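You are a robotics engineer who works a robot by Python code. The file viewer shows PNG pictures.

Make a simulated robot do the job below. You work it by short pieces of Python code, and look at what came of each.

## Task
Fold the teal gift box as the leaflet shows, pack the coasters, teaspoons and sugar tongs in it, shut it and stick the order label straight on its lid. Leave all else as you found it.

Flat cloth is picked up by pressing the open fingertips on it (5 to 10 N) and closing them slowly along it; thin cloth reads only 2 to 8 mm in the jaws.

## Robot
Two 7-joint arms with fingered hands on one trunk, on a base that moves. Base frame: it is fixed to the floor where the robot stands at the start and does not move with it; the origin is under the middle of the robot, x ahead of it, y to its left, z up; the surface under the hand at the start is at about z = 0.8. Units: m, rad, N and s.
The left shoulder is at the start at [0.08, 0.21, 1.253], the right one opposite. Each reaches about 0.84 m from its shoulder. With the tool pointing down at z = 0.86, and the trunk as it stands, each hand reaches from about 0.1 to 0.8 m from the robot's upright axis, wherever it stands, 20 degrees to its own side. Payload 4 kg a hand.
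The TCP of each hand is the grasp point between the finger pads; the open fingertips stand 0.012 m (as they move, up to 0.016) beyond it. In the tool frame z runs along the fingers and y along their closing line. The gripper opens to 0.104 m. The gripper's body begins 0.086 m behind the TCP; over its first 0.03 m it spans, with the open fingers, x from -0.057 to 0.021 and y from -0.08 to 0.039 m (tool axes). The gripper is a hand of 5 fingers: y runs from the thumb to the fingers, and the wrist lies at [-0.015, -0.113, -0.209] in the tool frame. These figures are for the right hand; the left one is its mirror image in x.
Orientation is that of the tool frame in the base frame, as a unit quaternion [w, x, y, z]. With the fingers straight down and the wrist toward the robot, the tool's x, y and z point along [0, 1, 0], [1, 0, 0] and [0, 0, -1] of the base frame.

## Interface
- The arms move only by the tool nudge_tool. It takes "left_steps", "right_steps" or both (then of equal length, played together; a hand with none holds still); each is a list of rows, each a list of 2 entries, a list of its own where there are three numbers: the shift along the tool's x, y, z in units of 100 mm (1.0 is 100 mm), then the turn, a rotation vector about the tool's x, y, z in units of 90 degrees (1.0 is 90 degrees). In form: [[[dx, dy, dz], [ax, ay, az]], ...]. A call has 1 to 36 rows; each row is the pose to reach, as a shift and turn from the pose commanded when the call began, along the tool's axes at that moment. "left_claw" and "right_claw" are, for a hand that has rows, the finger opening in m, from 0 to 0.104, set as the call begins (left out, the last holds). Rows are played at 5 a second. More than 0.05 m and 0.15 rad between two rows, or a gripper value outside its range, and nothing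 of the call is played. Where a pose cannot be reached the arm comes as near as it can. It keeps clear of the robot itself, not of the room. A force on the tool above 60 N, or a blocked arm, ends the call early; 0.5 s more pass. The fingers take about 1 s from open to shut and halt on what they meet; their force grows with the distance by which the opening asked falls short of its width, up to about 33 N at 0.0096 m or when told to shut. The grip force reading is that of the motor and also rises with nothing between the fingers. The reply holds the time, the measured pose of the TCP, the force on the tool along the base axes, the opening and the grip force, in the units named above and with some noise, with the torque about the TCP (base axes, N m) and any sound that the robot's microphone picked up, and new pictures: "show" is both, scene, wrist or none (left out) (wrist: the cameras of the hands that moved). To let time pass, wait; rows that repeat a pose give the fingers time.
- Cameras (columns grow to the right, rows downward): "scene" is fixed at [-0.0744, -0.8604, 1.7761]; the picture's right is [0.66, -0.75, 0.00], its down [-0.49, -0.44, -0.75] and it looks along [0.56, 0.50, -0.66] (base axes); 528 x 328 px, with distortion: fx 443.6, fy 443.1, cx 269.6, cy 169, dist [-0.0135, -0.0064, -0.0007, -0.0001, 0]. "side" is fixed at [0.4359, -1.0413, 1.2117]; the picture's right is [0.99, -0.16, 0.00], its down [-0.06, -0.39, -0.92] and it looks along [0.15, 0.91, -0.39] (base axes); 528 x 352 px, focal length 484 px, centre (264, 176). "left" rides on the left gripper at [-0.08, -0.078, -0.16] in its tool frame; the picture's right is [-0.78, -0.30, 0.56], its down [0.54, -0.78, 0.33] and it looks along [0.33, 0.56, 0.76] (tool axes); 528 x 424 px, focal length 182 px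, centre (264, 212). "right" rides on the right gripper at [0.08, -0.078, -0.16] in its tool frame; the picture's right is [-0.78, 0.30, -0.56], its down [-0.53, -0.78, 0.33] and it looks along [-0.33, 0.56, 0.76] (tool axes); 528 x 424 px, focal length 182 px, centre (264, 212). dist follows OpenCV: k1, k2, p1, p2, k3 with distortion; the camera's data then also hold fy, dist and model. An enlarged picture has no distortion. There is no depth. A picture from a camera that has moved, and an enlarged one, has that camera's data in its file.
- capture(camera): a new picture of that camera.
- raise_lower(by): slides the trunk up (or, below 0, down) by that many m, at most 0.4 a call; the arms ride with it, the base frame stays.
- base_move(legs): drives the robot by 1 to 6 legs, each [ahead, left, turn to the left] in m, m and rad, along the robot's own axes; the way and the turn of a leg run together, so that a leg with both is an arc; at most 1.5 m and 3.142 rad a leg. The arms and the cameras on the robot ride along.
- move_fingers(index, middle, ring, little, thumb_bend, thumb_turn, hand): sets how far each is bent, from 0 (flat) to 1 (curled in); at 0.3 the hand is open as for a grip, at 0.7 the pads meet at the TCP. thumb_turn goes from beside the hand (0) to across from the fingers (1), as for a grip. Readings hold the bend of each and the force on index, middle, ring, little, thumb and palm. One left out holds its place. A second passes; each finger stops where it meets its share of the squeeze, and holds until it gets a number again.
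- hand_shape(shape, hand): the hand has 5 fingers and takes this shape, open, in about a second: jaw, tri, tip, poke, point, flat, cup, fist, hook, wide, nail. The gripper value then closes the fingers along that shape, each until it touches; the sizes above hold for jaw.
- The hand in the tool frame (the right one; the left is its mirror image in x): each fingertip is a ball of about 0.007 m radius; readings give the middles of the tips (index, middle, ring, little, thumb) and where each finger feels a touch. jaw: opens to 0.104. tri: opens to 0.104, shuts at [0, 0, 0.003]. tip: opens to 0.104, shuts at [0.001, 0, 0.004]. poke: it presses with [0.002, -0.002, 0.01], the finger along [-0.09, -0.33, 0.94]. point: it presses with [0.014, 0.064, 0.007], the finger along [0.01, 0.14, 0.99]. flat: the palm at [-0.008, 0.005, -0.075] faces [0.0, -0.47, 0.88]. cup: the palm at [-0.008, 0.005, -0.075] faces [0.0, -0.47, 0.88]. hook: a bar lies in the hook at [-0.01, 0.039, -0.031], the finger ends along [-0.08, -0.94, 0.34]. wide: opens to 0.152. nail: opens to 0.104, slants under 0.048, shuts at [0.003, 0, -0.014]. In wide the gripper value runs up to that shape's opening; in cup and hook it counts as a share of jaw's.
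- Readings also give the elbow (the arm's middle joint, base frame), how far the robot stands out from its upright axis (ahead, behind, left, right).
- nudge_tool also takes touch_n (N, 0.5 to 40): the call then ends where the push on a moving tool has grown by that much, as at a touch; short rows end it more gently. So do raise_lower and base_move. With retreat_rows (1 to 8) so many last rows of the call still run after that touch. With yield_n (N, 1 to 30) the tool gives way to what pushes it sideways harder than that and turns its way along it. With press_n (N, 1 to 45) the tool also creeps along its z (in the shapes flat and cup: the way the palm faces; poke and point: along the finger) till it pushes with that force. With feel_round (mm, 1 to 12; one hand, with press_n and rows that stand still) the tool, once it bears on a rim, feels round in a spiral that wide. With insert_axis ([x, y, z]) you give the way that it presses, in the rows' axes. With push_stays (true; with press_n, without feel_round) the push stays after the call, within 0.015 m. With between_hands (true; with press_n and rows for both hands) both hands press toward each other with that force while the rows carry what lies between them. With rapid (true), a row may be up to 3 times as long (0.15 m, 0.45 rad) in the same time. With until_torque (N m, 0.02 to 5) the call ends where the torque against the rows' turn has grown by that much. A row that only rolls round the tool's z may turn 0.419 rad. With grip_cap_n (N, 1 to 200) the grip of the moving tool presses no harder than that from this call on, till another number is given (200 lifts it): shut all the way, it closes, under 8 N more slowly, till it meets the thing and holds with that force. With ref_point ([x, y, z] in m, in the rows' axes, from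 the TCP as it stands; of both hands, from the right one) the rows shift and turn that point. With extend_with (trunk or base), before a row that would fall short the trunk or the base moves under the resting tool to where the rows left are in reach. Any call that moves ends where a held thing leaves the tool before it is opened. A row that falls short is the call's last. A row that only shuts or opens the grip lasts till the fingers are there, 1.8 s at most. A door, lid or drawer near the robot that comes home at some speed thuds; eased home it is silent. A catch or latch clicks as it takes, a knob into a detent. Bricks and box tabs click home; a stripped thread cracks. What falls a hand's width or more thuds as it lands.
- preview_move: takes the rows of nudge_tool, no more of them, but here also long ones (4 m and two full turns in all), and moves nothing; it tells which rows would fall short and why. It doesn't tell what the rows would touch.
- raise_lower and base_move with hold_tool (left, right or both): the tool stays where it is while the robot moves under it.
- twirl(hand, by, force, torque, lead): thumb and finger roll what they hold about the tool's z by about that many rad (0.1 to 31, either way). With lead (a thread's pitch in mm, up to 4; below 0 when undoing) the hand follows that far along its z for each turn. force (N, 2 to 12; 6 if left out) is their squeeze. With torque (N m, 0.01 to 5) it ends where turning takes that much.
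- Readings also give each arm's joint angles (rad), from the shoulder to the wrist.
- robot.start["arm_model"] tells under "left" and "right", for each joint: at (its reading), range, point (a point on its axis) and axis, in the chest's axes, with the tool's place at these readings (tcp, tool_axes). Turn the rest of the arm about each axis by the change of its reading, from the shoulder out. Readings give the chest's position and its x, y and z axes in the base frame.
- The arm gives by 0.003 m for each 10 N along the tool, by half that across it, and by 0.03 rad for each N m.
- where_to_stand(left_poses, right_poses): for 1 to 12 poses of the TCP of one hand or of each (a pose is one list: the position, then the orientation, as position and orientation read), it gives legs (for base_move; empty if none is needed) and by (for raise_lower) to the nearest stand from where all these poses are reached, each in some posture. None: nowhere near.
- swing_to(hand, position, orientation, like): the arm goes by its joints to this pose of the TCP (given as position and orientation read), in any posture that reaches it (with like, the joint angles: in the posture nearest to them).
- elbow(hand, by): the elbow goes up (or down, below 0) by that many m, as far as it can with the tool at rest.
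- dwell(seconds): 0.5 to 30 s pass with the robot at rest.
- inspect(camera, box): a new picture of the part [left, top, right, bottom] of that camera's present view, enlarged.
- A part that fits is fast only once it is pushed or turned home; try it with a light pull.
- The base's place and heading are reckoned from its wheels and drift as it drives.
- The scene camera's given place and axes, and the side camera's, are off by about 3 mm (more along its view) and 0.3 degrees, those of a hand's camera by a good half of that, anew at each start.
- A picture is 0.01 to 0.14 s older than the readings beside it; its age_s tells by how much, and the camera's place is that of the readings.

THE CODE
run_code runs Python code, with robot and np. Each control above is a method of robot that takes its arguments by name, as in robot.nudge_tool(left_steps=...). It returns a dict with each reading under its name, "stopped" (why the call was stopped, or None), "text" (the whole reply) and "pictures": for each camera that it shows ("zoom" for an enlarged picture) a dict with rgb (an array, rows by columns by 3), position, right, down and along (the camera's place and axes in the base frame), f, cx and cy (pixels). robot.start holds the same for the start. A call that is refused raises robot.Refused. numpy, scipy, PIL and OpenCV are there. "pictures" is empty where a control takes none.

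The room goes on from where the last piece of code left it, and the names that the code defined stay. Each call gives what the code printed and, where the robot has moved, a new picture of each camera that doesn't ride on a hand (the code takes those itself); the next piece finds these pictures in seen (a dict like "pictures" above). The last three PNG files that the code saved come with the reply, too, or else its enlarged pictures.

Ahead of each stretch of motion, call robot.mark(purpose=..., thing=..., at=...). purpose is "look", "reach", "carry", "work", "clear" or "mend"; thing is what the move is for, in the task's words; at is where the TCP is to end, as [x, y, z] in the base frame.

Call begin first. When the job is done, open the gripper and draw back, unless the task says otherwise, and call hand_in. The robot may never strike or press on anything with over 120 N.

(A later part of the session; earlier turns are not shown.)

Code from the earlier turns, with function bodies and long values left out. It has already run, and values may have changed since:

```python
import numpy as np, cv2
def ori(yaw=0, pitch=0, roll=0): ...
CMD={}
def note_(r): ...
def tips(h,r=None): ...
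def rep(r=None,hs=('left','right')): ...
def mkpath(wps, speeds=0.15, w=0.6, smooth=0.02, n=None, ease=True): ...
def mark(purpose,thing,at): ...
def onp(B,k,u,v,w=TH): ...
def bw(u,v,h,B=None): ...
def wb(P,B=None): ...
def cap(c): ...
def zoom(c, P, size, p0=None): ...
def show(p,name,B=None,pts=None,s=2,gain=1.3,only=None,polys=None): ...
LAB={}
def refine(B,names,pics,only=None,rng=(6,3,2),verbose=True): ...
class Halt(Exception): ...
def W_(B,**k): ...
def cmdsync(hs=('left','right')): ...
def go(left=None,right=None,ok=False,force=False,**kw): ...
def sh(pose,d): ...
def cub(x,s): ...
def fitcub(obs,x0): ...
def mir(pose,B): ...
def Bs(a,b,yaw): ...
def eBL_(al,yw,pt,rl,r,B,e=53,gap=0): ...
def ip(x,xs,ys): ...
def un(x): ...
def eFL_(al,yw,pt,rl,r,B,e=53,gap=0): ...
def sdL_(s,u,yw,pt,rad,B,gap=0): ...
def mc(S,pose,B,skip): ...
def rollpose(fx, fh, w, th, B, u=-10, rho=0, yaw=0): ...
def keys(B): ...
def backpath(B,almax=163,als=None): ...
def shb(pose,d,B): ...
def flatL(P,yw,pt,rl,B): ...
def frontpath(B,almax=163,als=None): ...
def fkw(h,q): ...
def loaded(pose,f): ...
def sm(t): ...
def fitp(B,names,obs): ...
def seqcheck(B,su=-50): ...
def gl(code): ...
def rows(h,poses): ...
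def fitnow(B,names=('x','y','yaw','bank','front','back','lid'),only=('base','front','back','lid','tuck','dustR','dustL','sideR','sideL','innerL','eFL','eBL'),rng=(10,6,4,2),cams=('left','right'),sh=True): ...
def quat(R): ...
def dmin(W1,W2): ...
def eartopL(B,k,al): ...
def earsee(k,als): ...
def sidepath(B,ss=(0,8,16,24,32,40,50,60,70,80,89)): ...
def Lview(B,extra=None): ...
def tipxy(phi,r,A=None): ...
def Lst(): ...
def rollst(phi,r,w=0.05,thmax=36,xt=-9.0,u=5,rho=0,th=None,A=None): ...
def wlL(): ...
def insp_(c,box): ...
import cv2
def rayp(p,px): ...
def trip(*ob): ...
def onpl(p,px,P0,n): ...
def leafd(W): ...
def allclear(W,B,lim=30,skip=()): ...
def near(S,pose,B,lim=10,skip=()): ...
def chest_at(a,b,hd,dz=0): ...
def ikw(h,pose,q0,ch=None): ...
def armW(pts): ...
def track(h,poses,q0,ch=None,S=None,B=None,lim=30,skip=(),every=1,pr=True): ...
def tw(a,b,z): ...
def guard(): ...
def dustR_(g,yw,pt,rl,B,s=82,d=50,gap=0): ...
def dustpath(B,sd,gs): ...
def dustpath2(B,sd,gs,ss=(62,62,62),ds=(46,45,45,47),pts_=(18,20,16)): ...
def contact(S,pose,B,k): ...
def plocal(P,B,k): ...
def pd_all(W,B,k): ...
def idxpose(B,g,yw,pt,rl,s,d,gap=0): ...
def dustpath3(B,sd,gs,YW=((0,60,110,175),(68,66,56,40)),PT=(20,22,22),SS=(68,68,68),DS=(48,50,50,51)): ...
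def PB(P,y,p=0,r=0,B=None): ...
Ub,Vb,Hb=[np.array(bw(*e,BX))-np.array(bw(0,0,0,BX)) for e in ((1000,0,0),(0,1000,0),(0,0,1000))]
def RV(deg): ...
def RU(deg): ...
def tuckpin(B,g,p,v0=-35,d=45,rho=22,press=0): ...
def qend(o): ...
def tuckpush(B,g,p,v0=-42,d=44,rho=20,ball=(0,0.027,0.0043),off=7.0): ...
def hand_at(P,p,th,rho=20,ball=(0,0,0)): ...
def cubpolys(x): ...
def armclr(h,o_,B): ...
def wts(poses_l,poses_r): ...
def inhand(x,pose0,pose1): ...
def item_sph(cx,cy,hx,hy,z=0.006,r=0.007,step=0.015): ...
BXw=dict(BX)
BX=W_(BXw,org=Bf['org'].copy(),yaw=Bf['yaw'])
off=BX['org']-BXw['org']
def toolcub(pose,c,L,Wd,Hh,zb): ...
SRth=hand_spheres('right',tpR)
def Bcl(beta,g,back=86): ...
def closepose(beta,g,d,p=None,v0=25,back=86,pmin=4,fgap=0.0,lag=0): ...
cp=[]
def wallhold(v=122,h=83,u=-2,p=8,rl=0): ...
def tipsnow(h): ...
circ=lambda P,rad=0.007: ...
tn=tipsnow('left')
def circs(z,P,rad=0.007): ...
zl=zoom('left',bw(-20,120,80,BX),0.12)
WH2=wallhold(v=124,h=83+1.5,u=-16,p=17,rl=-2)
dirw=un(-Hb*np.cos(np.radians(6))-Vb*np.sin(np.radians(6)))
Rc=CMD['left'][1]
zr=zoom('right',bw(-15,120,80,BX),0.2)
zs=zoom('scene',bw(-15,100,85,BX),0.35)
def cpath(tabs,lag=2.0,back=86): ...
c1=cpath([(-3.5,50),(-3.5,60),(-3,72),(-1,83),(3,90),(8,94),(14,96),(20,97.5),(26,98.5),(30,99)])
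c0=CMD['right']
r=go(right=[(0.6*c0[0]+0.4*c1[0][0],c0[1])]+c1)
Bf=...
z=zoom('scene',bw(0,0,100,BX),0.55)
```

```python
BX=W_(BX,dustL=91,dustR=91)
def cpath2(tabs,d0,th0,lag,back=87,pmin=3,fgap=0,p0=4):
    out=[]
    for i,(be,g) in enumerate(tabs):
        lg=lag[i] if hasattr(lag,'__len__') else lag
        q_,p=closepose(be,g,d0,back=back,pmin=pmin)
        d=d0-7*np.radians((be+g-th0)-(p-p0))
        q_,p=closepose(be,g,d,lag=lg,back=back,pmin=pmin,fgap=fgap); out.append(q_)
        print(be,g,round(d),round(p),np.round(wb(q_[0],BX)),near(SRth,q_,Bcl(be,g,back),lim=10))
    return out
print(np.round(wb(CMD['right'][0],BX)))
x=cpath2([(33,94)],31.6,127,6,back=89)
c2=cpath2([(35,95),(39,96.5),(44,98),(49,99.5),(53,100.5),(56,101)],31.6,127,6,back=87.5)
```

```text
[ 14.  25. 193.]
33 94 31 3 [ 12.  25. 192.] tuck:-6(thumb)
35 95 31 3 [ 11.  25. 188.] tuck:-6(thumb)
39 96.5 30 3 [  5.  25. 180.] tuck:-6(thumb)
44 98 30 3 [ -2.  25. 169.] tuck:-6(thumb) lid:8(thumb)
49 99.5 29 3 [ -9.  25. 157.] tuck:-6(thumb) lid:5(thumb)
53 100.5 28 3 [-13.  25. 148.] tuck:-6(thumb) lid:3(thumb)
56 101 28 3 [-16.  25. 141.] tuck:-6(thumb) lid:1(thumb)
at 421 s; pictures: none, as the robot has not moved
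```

```python
r=go(right=c2)
print(r.get('right_touch'), np.round(wb(tips('right')[4],BX),1))
Bf=fitnow(Bcl(57,99,87),names=('x','y','yaw','back','lid','tuck','front'),only=('base','front','back','lid','tuck','sideR','sideL'),rng=(12,10,8,6,4,3,2),sh=False)
print(np.round(plocal(tips('right')[4],Bf,'tuck')[0]*1000-[307,0,0],1),'tip',np.round(wb(onp(Bf,'tuck',374,0,0),Bf),1),'wall',np.round(wb(onp(Bf,'front',-152,50,2.5),Bf),1))
z=zoom('side',bw(-20,0,90,BX),0.32); show(z,'a.png',Bf,gain=1.5,only=('tuck','front','lid'))
z=zoom('scene',bw(0,0,80,BX),0.5); show(z,'b.png',Bf,gain=1.5,only=('tuck','front','lid'))
pl=cap('left'); z=zoom('left',bw(-50,100,80,BX),0.25); show(z,'c.png',Bf,gain=1.5,only=('tuck','front','lid'))
```

```text
right rows 6 err mm [-4.4 -0.7  1.5] deg [0.1 0.2 0.2]
t 422.8 stopped None
  right p [0.6165 0.0643 0.9423] F [-5.2, 1.1, 5.3] w 0.0727 ff [0.0, 0.1, 0.0, 0.0, 6.6, 0.1] q [-0.84  0.73  0.26  1.24 -0.51 -1.34  0.48]
  > right joints allow a turn about the tool's z of: [1.396, -2.094]
[None, None, None, None, [0.0003, -0.0399, 0.0067]] [-65.5  25.6 137.4]
refine {'x': 635.4, 'y': 39.2, 'yaw': -6.6, 'back': 88.8, 'lid': 54.3, 'tuck': 104.0, 'front': 84.5} n 1313 med 0.36
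[0.5908 0.2372 0.7996]
[36.4 24.2 -8.9] tip [-70.4  -0.  105.7] wall [-85.   50.   73.7]
at 430 s; pictures: scene, side, a.png, b.png, c.png
```

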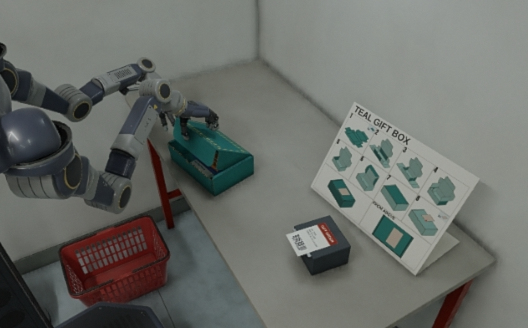

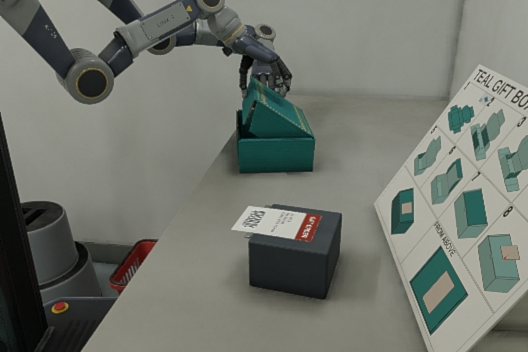

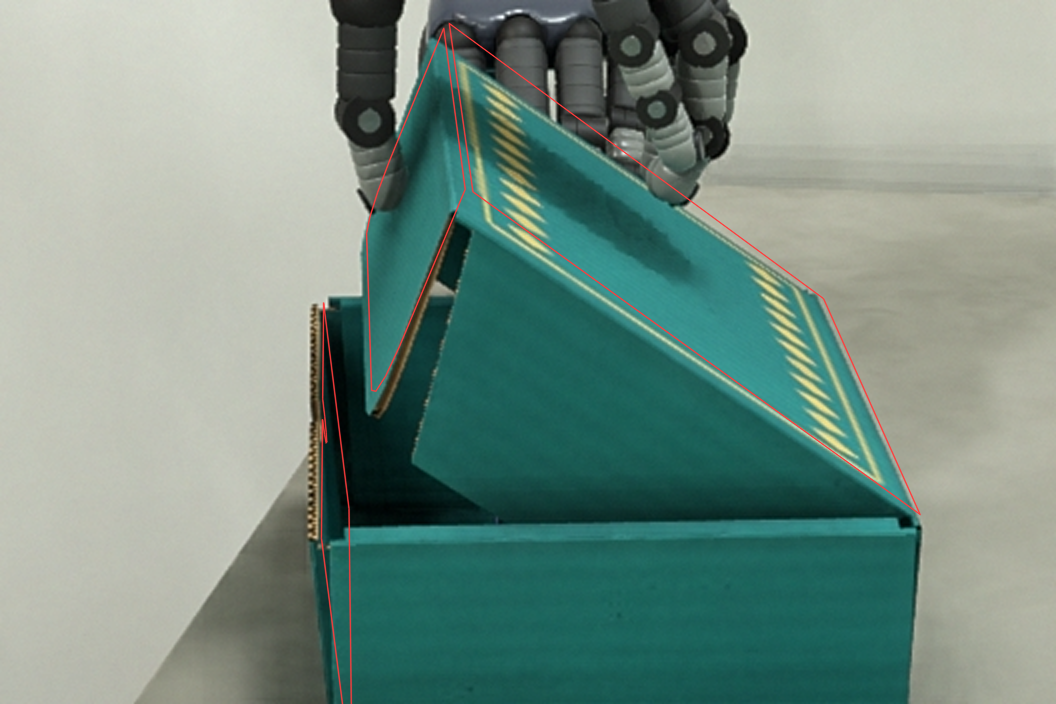

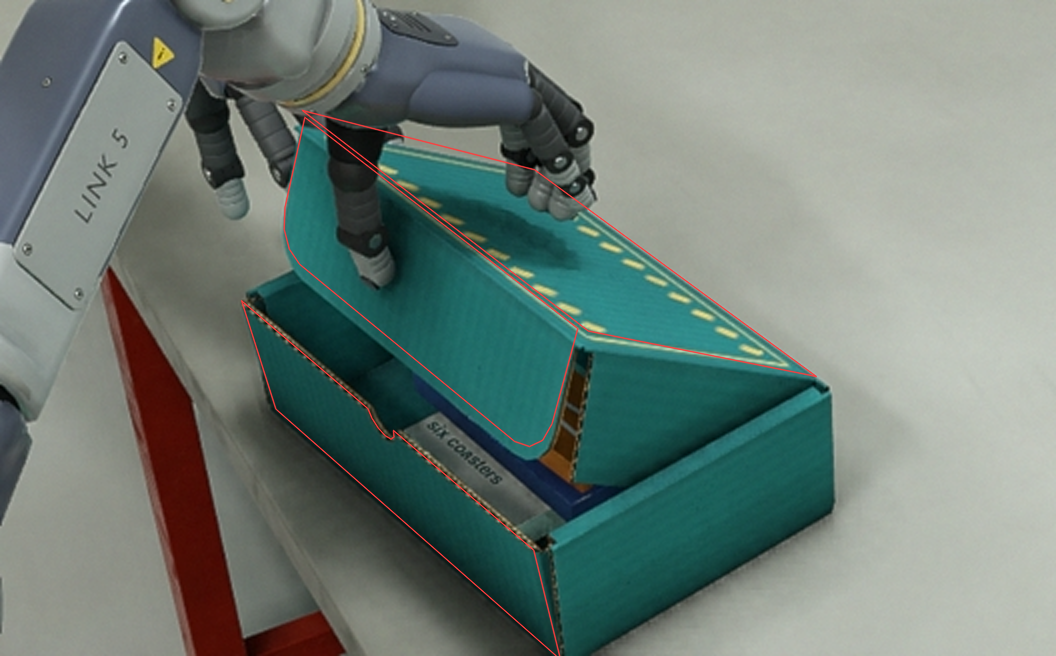

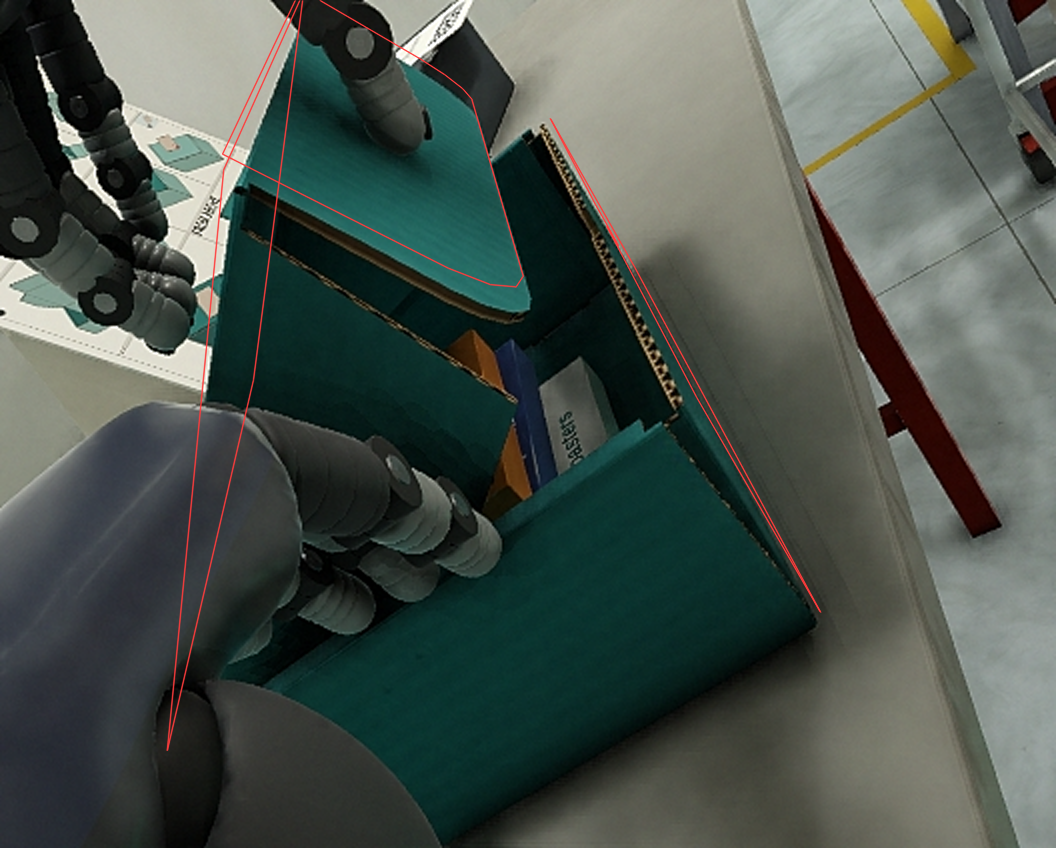

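```python
pics=[cap('left'),cap('right'),zoom('scene',bw(0,0,80,BX),0.5)]
Bf=refine(W_(Bcl(56.5,103,88),org=Bf['org']),('x','y','yaw','back','lid','tuck','front'),pics,only=('base','front','back','lid','tuck','sideR','sideL','dustR'),rng=(5,4,3,2))
tn=tipsnow('right')
print(np.round(plocal(tn[4],Bf,'tuck')[0]*1000-[307,0,0],1),'fingers',np.round(plocal(tn[:2],Bf,'lid')*1000-[152,0,0],1).tolist(),'tip',np.round(wb(onp(Bf,'tuck',374,0,0),Bf),1),'wall',np.round(wb(onp(Bf,'front',-152,50,2.5),Bf),1))
show(pics[1],'a.png',Bf,only=('tuck','front','lid'),gain=1.3)
z=zoom('side',bw(-20,0,90,BX),0.32); show(z,'b.png',Bf,gain=1.5,only=('tuck','front','lid','dustR'))
print(np.round(wb(CMD['right'][0],BX)))
c3=cpath2([(56,101),(59,101),(62,100.5),(65,100),(68,99.5),(71,98.5),(73.5,97.5),(75,97)],28,157,6,back=87.5,p0=3,fgap=-2)
```

```text
refine {'x': 637.1, 'y': 38.0, 'yaw': -6.4, 'back': 87.7, 'lid': 57.5, 'tuck': 101.3, 'front': 84.7} n 934 med 0.35
[31.6 24.3 -3.7] fingers [[86.3, 30.7, -18.5], [85.6, 13.7, -19.0]] tip [-72.9  -0.  101.5] wall [-84.8  50.   73.8]
[-16.  25. 141.]
56 101 28 3 [-16.  25. 141.] tuck:-6(thumb) lid:1(thumb)
59 101 28 3 [-19.  25. 134.] tuck:-6(thumb) lid:-0(thumb)
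62 100.5 27 3 [-22.  25. 127.] tuck:-6(thumb) lid:-1(thumb)
65 100 27 3 [-24.  25. 119.] tuck:-6(thumb) lid:-3(thumb)
68 99.5 27 3 [-26.  25. 112.] tuck:-6(thumb) lid:-4(thumb)
71 98.5 27 4 [-29.  25. 104.] tuck:-6(thumb) lid:-4(thumb)
73.5 97.5 27 7 [-30.  25. 100.] tuck:-6(thumb) lid:-4(thumb)
75 97 27 8 [-31.  25.  97.] tuck:-6(thumb) lid:-3(thumb)
at 436 s; pictures: scene, side, a.png, b.png
```

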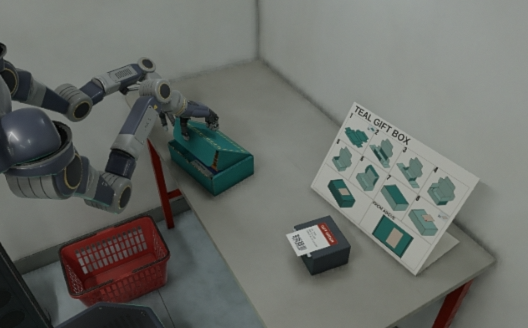

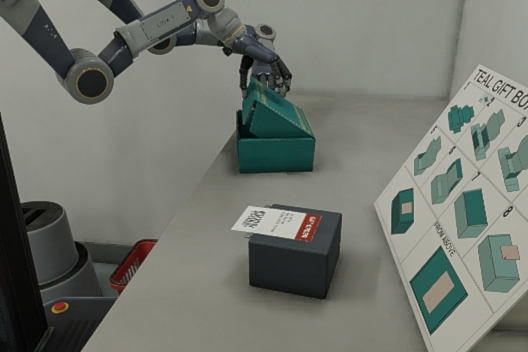

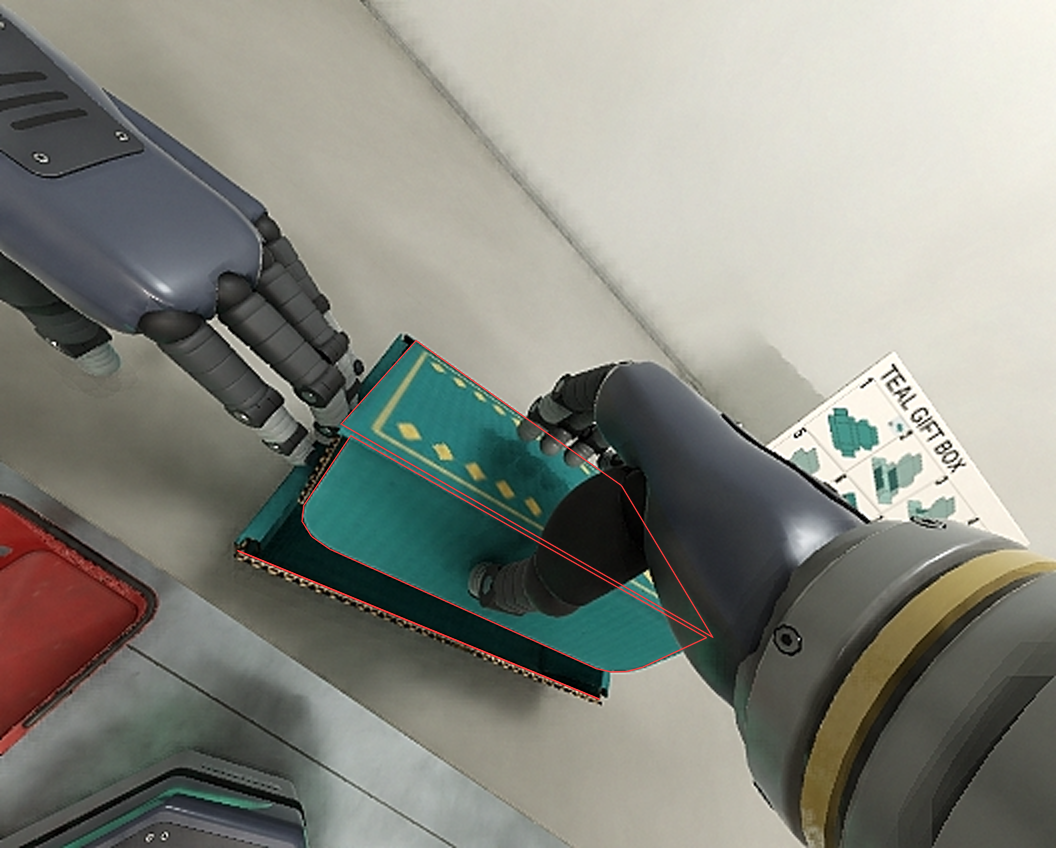

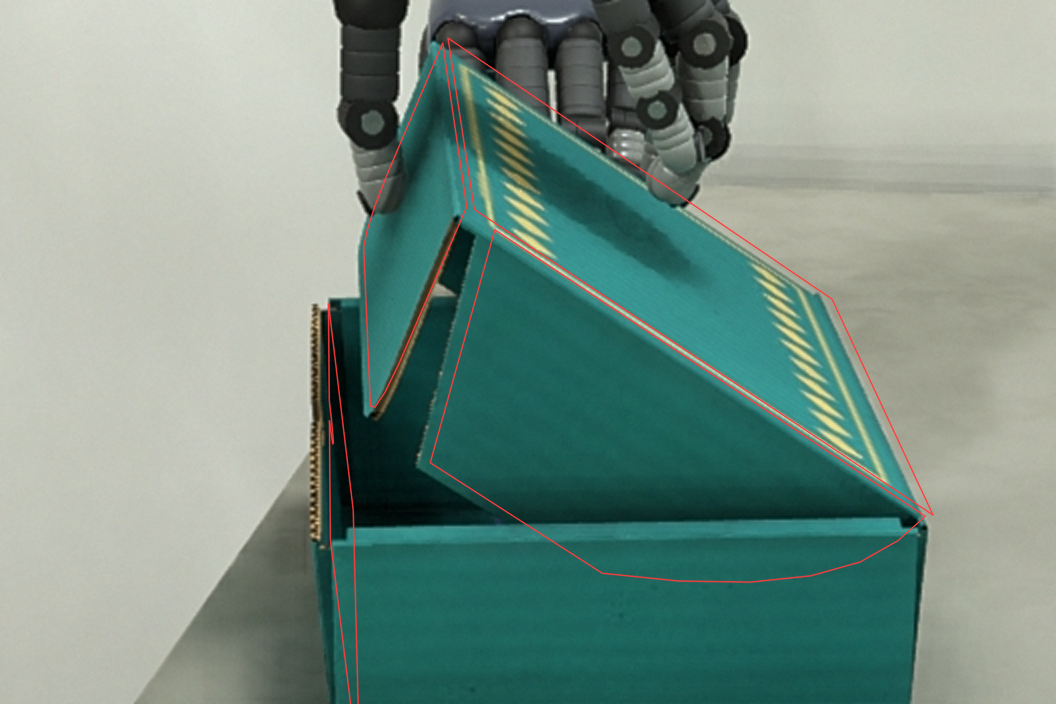

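```python
c3s=[shb(q_,(min(2,0.7*i),0,0),BX) for i,q_ in enumerate(c3[1:7],1)]
r=go(right=c3s)
print(r.get('right_touch'), np.round([wb(t_,BX) for t_ in tips('right')],1).tolist())
z=zoom('side',bw(-20,0,90,BX),0.32); show(z,'a.png',None,gain=1.5)
z=zoom('left',bw(-50,100,80,BX),0.25); show(z,'c.png',None,gain=1.5)
```

```text
right rows 6 err mm [-3.2 -0.4  5.7] deg [-0.2 -0.9 -0. ]
t 439.8 stopped None
  right p [0.6057 0.066  0.9049] F [-4.6, -0.5, 6.1] w 0.0708 ff [0.2, 8.0, 0.0, 0.0, 4.2, 0.0] q [-0.87  0.59  0.23  1.28 -0.55 -1.2   0.59]
  > right joints allow a turn about the tool's z of: [1.396, -2.269]
[None, [-0.0101, 0.0442, 0.0123], None, None, [-0.0003, -0.0385, 0.0049]] [[11.6, 31.1, 106.7], [13.1, 13.2, 107.6], [11.9, -2.7, 110.5], [9.5, -19.0, 124.1], [-74.2, 23.9, 95.9]]
at 442 s; pictures: scene, side, a.png, c.png
```

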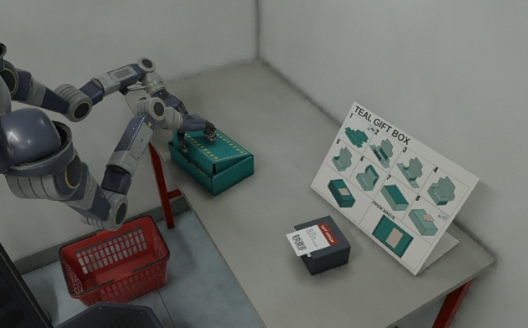

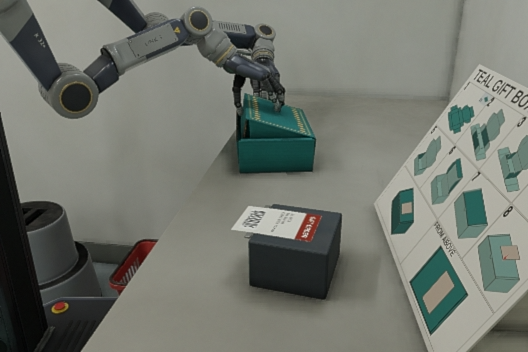

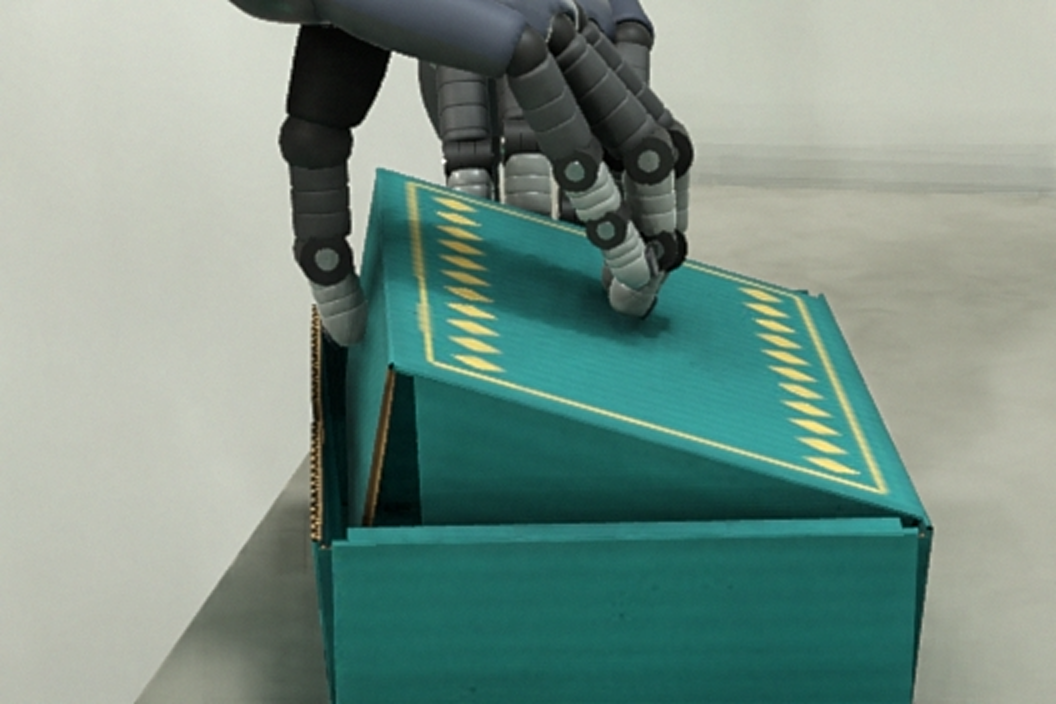

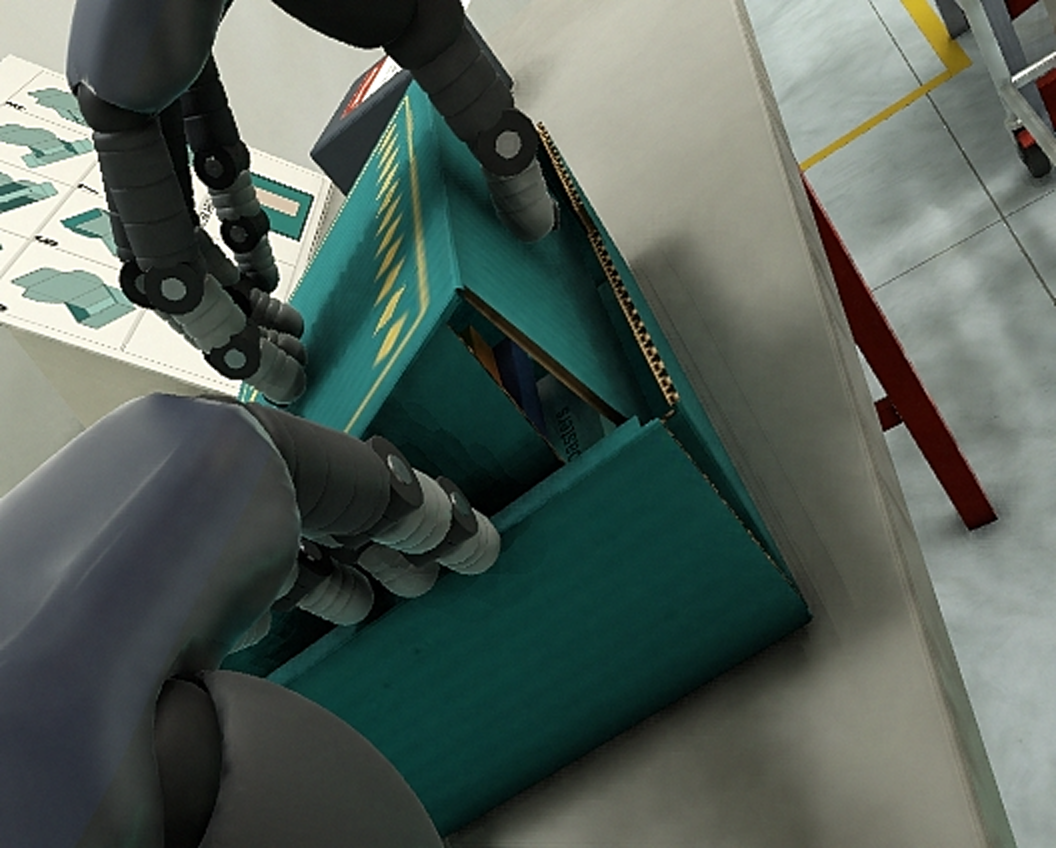

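```python
r=note_(robot.move_fingers(hand='right',thumb_bend=0.12)); rep(r,hs=('right',))
tt_=[wb(t_,BX) for t_ in tips('right')]; print(np.round(tt_,1).tolist())
c0=CMD['right']; fb=np.array(r['right_fingertips'][1])
def fpose_(u,h,p,v=13.5):
    R=ori(BX['yaw'],p,0); return (bw(u,v,h,BX)-R@fb,R)
print(np.round(wb(c0[0]+c0[1]@fb,BX),1))
if tt_[4][0]<-100:
    pth=[fpose_(13.5,98,6),fpose_(12,92,5),fpose_(10.5,86,4),fpose_(9.5,80,3),fpose_(9,76,2),fpose_(9,73,2),fpose_(9,73,2),fpose_(9,73,2)]
    r=go(right=pth)
    print(r.get('right_mean force'),np.round([wb(t_,BX) for t_ in tips('right')],1).tolist())
z=zoom('side',bw(-20,0,70,BX),0.32); show(z,'a.png',None,gain=1.5)
z=zoom('scene',bw(0,0,60,BX),0.45); show(z,'b.png',None,gain=1.5)
z=zoom('left',bw(-30,100,80,BX),0.3); show(z,'c.png',None,gain=1.5)
```

```text
t 445.4 stopped None
  right p [0.6059 0.0664 0.9025] F [0.1, -0.4, 4.2] w 0.0999 ff [0.8, 2.3, 0.1, 0.0, 0.0, 0.1] q [-0.87  0.6   0.24  1.27 -0.55 -1.2   0.59]
[[9.7, 30.8, 105.7], [12.7, 14.6, 105.6], [4.9, -1.6, 107.6], [4.8, -18.3, 119.4], [-105.8, 19.7, 98.3]]
[ 15.8  14.8 102. ]
right rows 8 err mm [-0.3 -0.3  7.9] deg [-0.  -1.3 -0.1]
t 447.5 stopped None
  right p [0.6017 0.0655 0.8818] F [-1.4, -0.7, 11.9] w 0.0993 ff [5.5, 6.6, 0.0, 0.0, 0.1, 0.0] q [-0.85  0.61  0.25  1.22 -0.51 -1.21  0.58]
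  > right joints allow a turn about the tool's z of: [1.222, -2.094]
[-0.75, -0.57, 12.26] [[5.7, 29.3, 82.2], [8.0, 12.4, 82.1], [0.9, -3.1, 84.5], [1.6, -19.8, 96.2], [-109.1, 19.3, 81.5]]
at 451 s; pictures: scene, side, a.png, b.png, c.png
```

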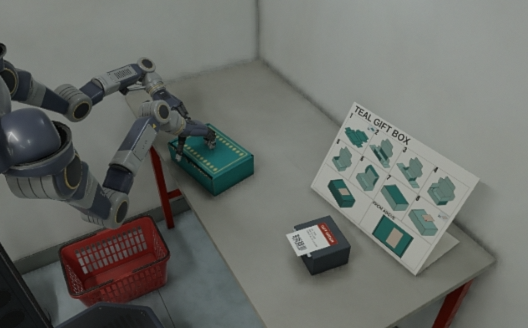

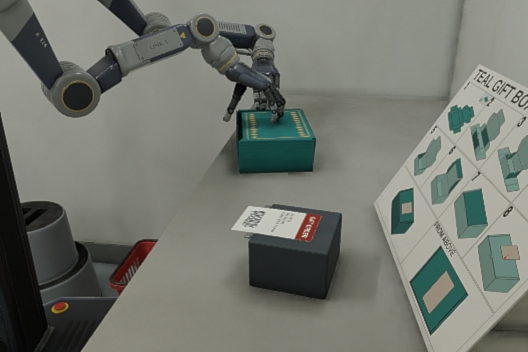

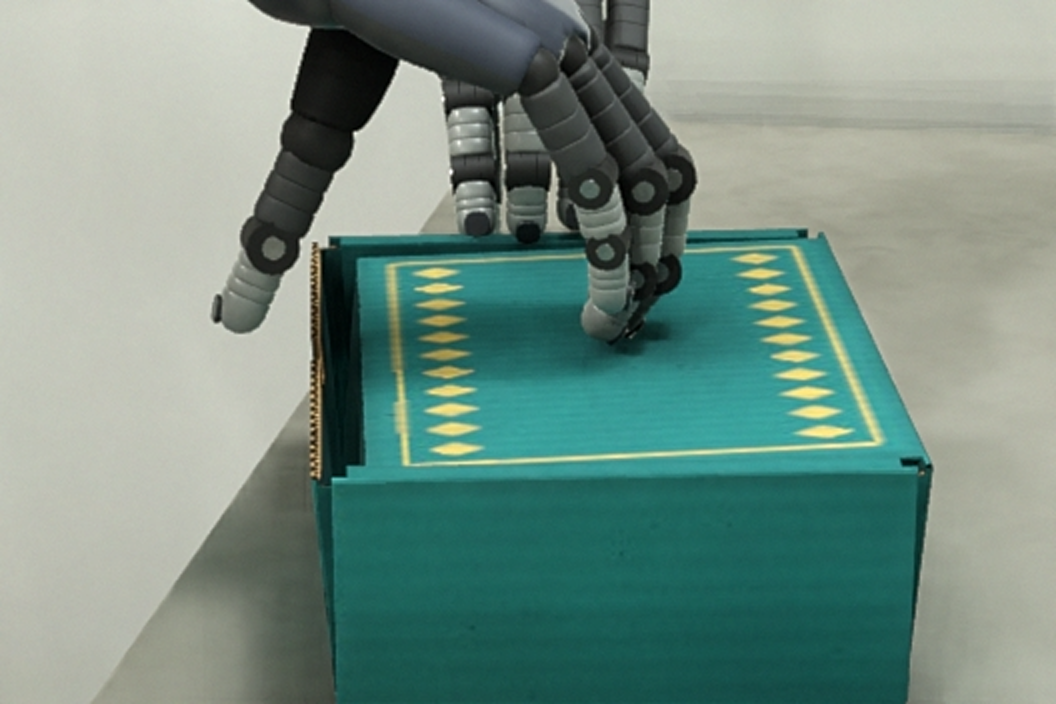

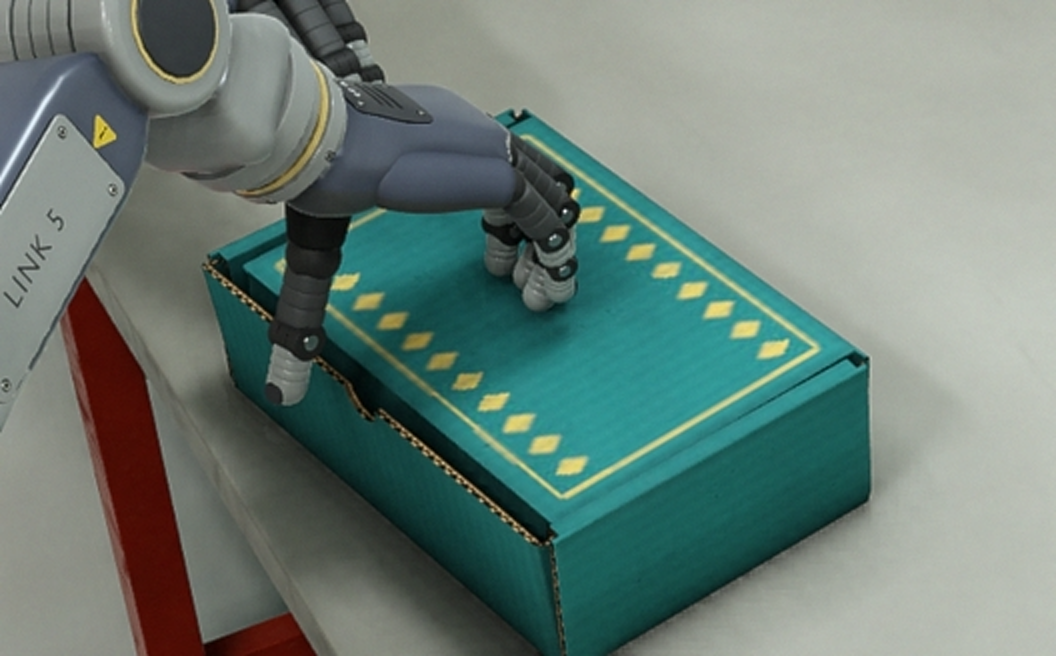

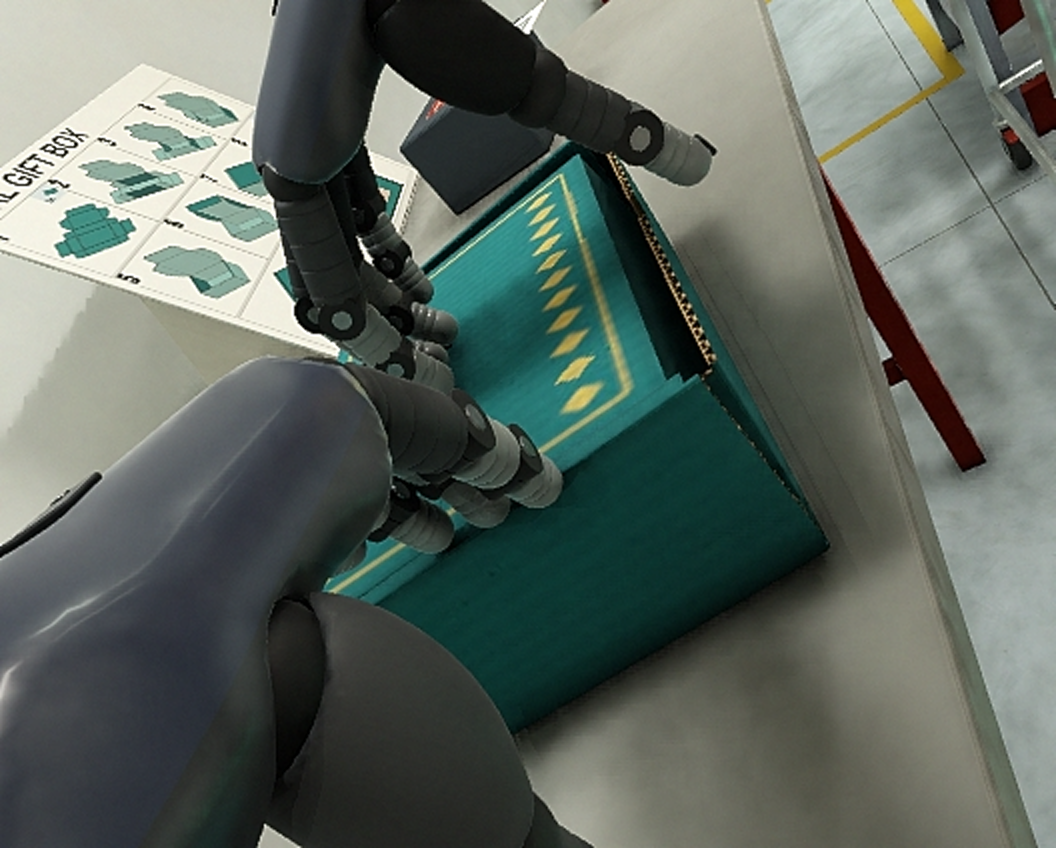

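```python
c0=CMD['right']
mark('clear','teal gift box: lid',list(np.round(sh(c0,(0,0,0.06))[0],3)))
pth=[shb(c0,(0,0,d_),BX) for d_ in (3,7,12,19,30,43,52,55)]
try:
    r=go(right=pth)
except Halt as e:
    print(e); cmdsync(('right',))
z=zoom('side',bw(-20,0,70,BX),0.32); show(z,'a.png',None,gain=1.5)
z=zoom('scene',bw(0,0,60,BX),0.45); show(z,'b.png',None,gain=1.5)
```

```text
right rows 8 err mm [-0.2 -0.7 -0.5] deg [-0.1  0.1  0.1]
t 454.4 stopped None
  right p [0.6018 0.0651 0.9284] F [-1.2, -0.3, 0.2] w 0.0992 ff [0.0, 0.1, 0.0, 0.1, 0.1, 0.0] q [-0.85  0.68  0.24  1.28 -0.5  -1.35  0.51]
  > right joints allow a turn about the tool's z of: [1.396, -2.269]
at 457 s; pictures: scene, side, a.png, b.png
```

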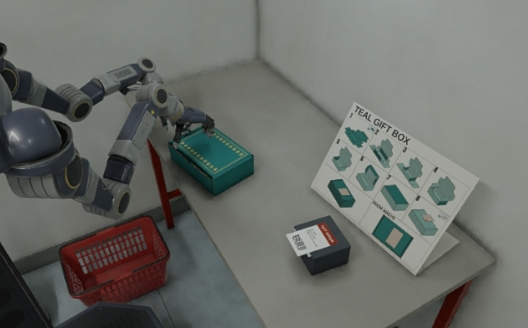

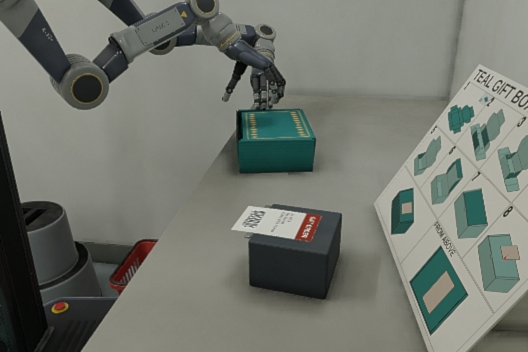

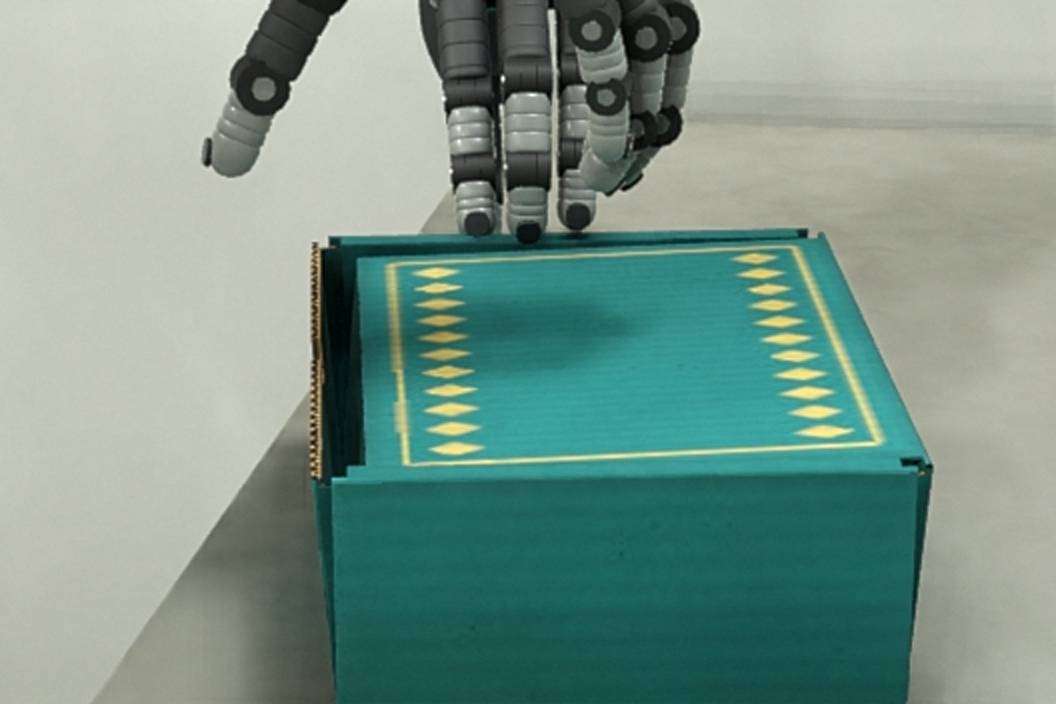

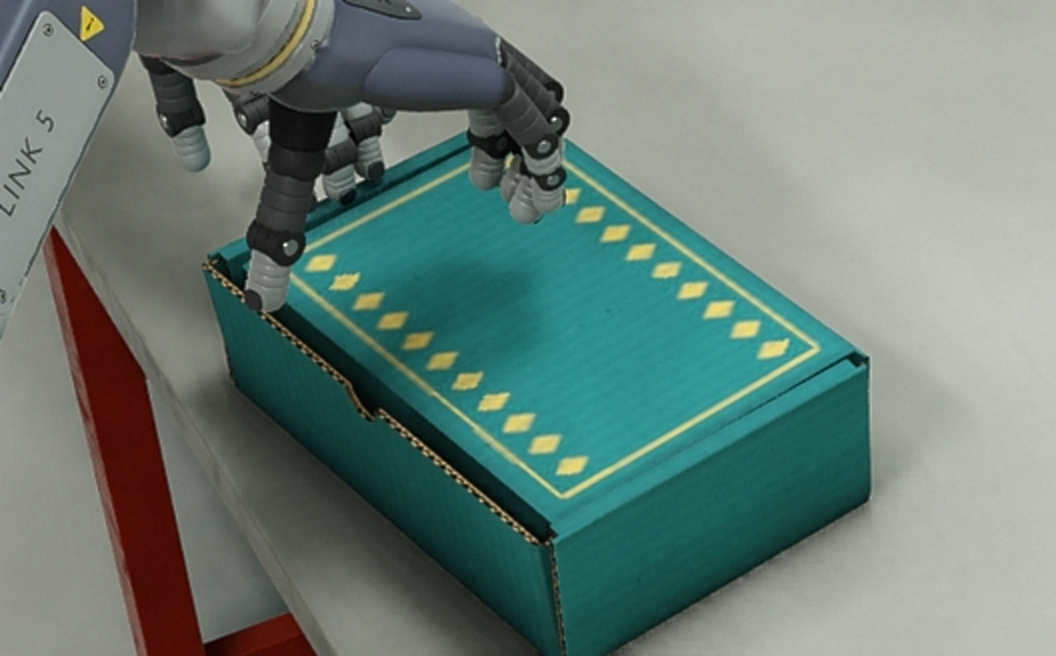

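```python
Lc=np.mean([LAB[k] for k in LAB],0); print(LAB)
z1=zoom('side',Lc+np.array([-0.02,0,-0.01]),0.2); show(z1,'a.png',None,gain=1.2)
z2=zoom('scene',Lc,0.24); show(z2,'b.png',None,gain=1.2)
z3=insp_('side',[400,235,480,345]); show(z3,'c.png',None,gain=1.1)
```

```text
{'FL': array([ 0.51888728, -0.38201013,  0.87447185]), 'FR': array([ 0.485025  , -0.45008218,  0.87430172]), 'BL': array([ 0.62138698, -0.43361872,  0.87608754]), 'BR': array([ 0.58812196, -0.50073896,  0.87503131]), 'hFL': array([ 0.55738403, -0.37890233,  0.87391728]), 'hFR': array([ 0.506484  , -0.482908  ,  0.87197429]), 'hBR': array([ 0.60295703, -0.53070713,  0.87248994]), 'hFRb': array([ 0.50676997, -0.48315695,  0.8006292 ])}
at 461 s; pictures: a.png, b.png, c.png
```

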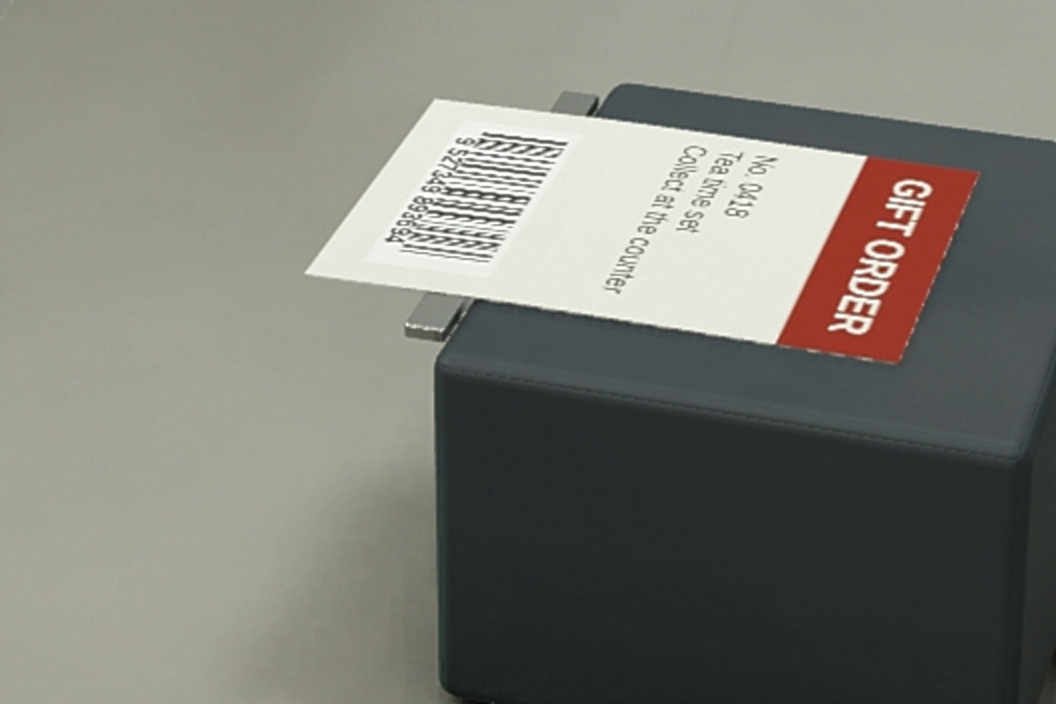

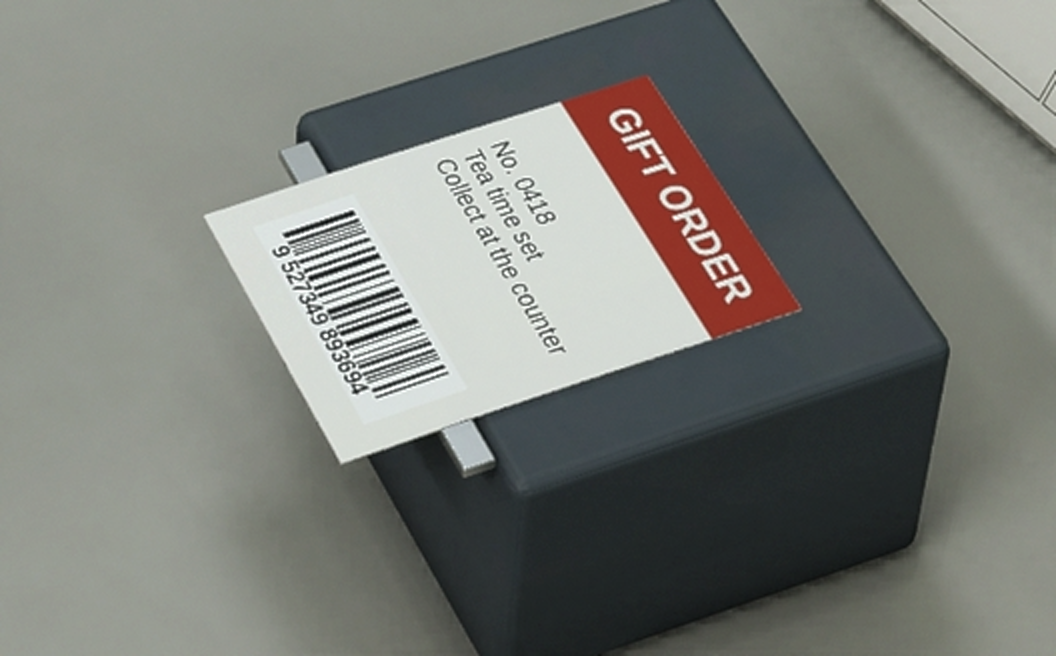

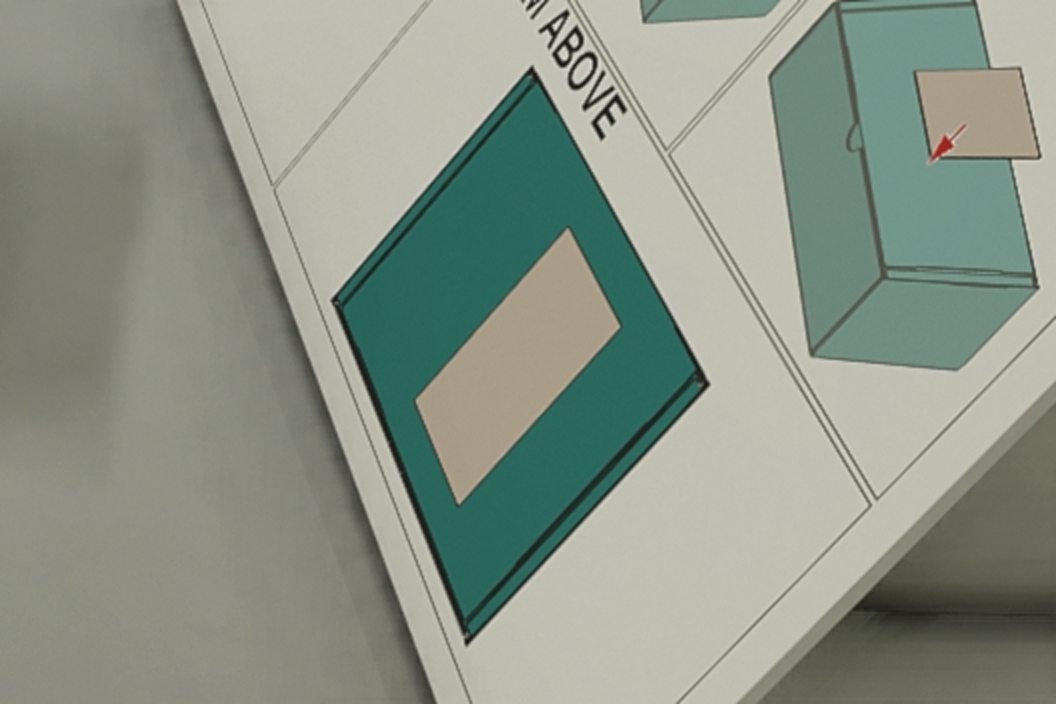

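```python
src_=np.float32([[532,67],[709,384],[467,644],[332,300]]); dst_=np.float32([[80.5,123],[80.5,-123],[-80.5,-123],[-80.5,123]])
Hm=cv2.getPerspectiveTransform(src_,dst_)
lab=cv2.perspectiveTransform(np.float32([[[568,227],[621,326],[459,506],[415,400]]]),Hm)[0]; print(np.round(lab,1),lab.mean(0))
for j in (robot.start['arm_model']['right']['joints'] if 'joints' in robot.start['arm_model']['right'] else robot.start['arm_model']['right']):
    print(j if not isinstance(j,str) else (j,robot.start['arm_model']['right'][j]))
# label corners and bar, from both fixed cameras
cs={'FL':((435,99),(204,216)),'FR':((304,273),(341,464)),'BL':((979,172),(649,75)),'BR':((899,363),(802,309)),'barL':((565,92),(279,150)),'barR':((404,324),(465,471))}
LAB2={}
for k,(a_,b_) in cs.items():
    o=trip((z1,a_),(z2,b_)); LAB2[k]=np.array(o[0] if isinstance(o,tuple) else o); print(k,o)
```

```text
[[ 56.9  17.6]
 [ 57.1 -56.9]
 [-57.1 -57.6]
 [-57.1  17.5]] [ -0.03856564 -19.8335    ]
('at', [0.42132, 0.27437, 0.28623, 2.25723, 0.3625, -1.98496, -0.47805])
('range', [[-1.8675, 1.8675], [-1.15192, 2.16421], [-2.56563, 2.56563], [0.03491, 2.56563], [-2.86234, 2.86234], [-2.00713, 2.00713], [-3.00197, 3.00197]])
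('point', [[0.077, -0.2093, 0.0704], [0.0771, -0.2093, 0.0004], [0.0996, -0.2193, -0.0862], [0.1374, -0.23, -0.2934], [0.1631, -0.2606, -0.2039], [0.2456, -0.3464, -0.0382], [0.2879, -0.3465, -0.094]])
('axis', [[0.0023, -0.0006, -1.0], [-0.4089, -0.9126, -0.0004], [0.2494, -0.1113, -0.962], [-0.6401, -0.7644, -0.0775], [0.4041, -0.4208, 0.8122], [-0.3668, -0.888, -0.2775], [0.6045, -0.0007, -0.7966]])
('slides', [False, False, False, False, False, False, False])
('tcp', [0.3597, -0.3316, -0.2471])
('tool_axes', [[0.0003, 1.0, -0.0007], [1.0, -0.0003, 0.0033], [0.0033, -0.0007, -1.0]])
FL [ 0.51986302 -0.38175745  0.87440618]
FR [ 0.48584908 -0.44971963  0.87444022]
BL [ 0.62161592 -0.43324339  0.87557943]
BR [ 0.58797987 -0.50073871  0.87515488]
barL [ 0.54715039 -0.38164476  0.87372911]
barR [ 0.50219809 -0.47135974  0.87447542]
at 461 s; pictures: none, as the robot has not moved
```

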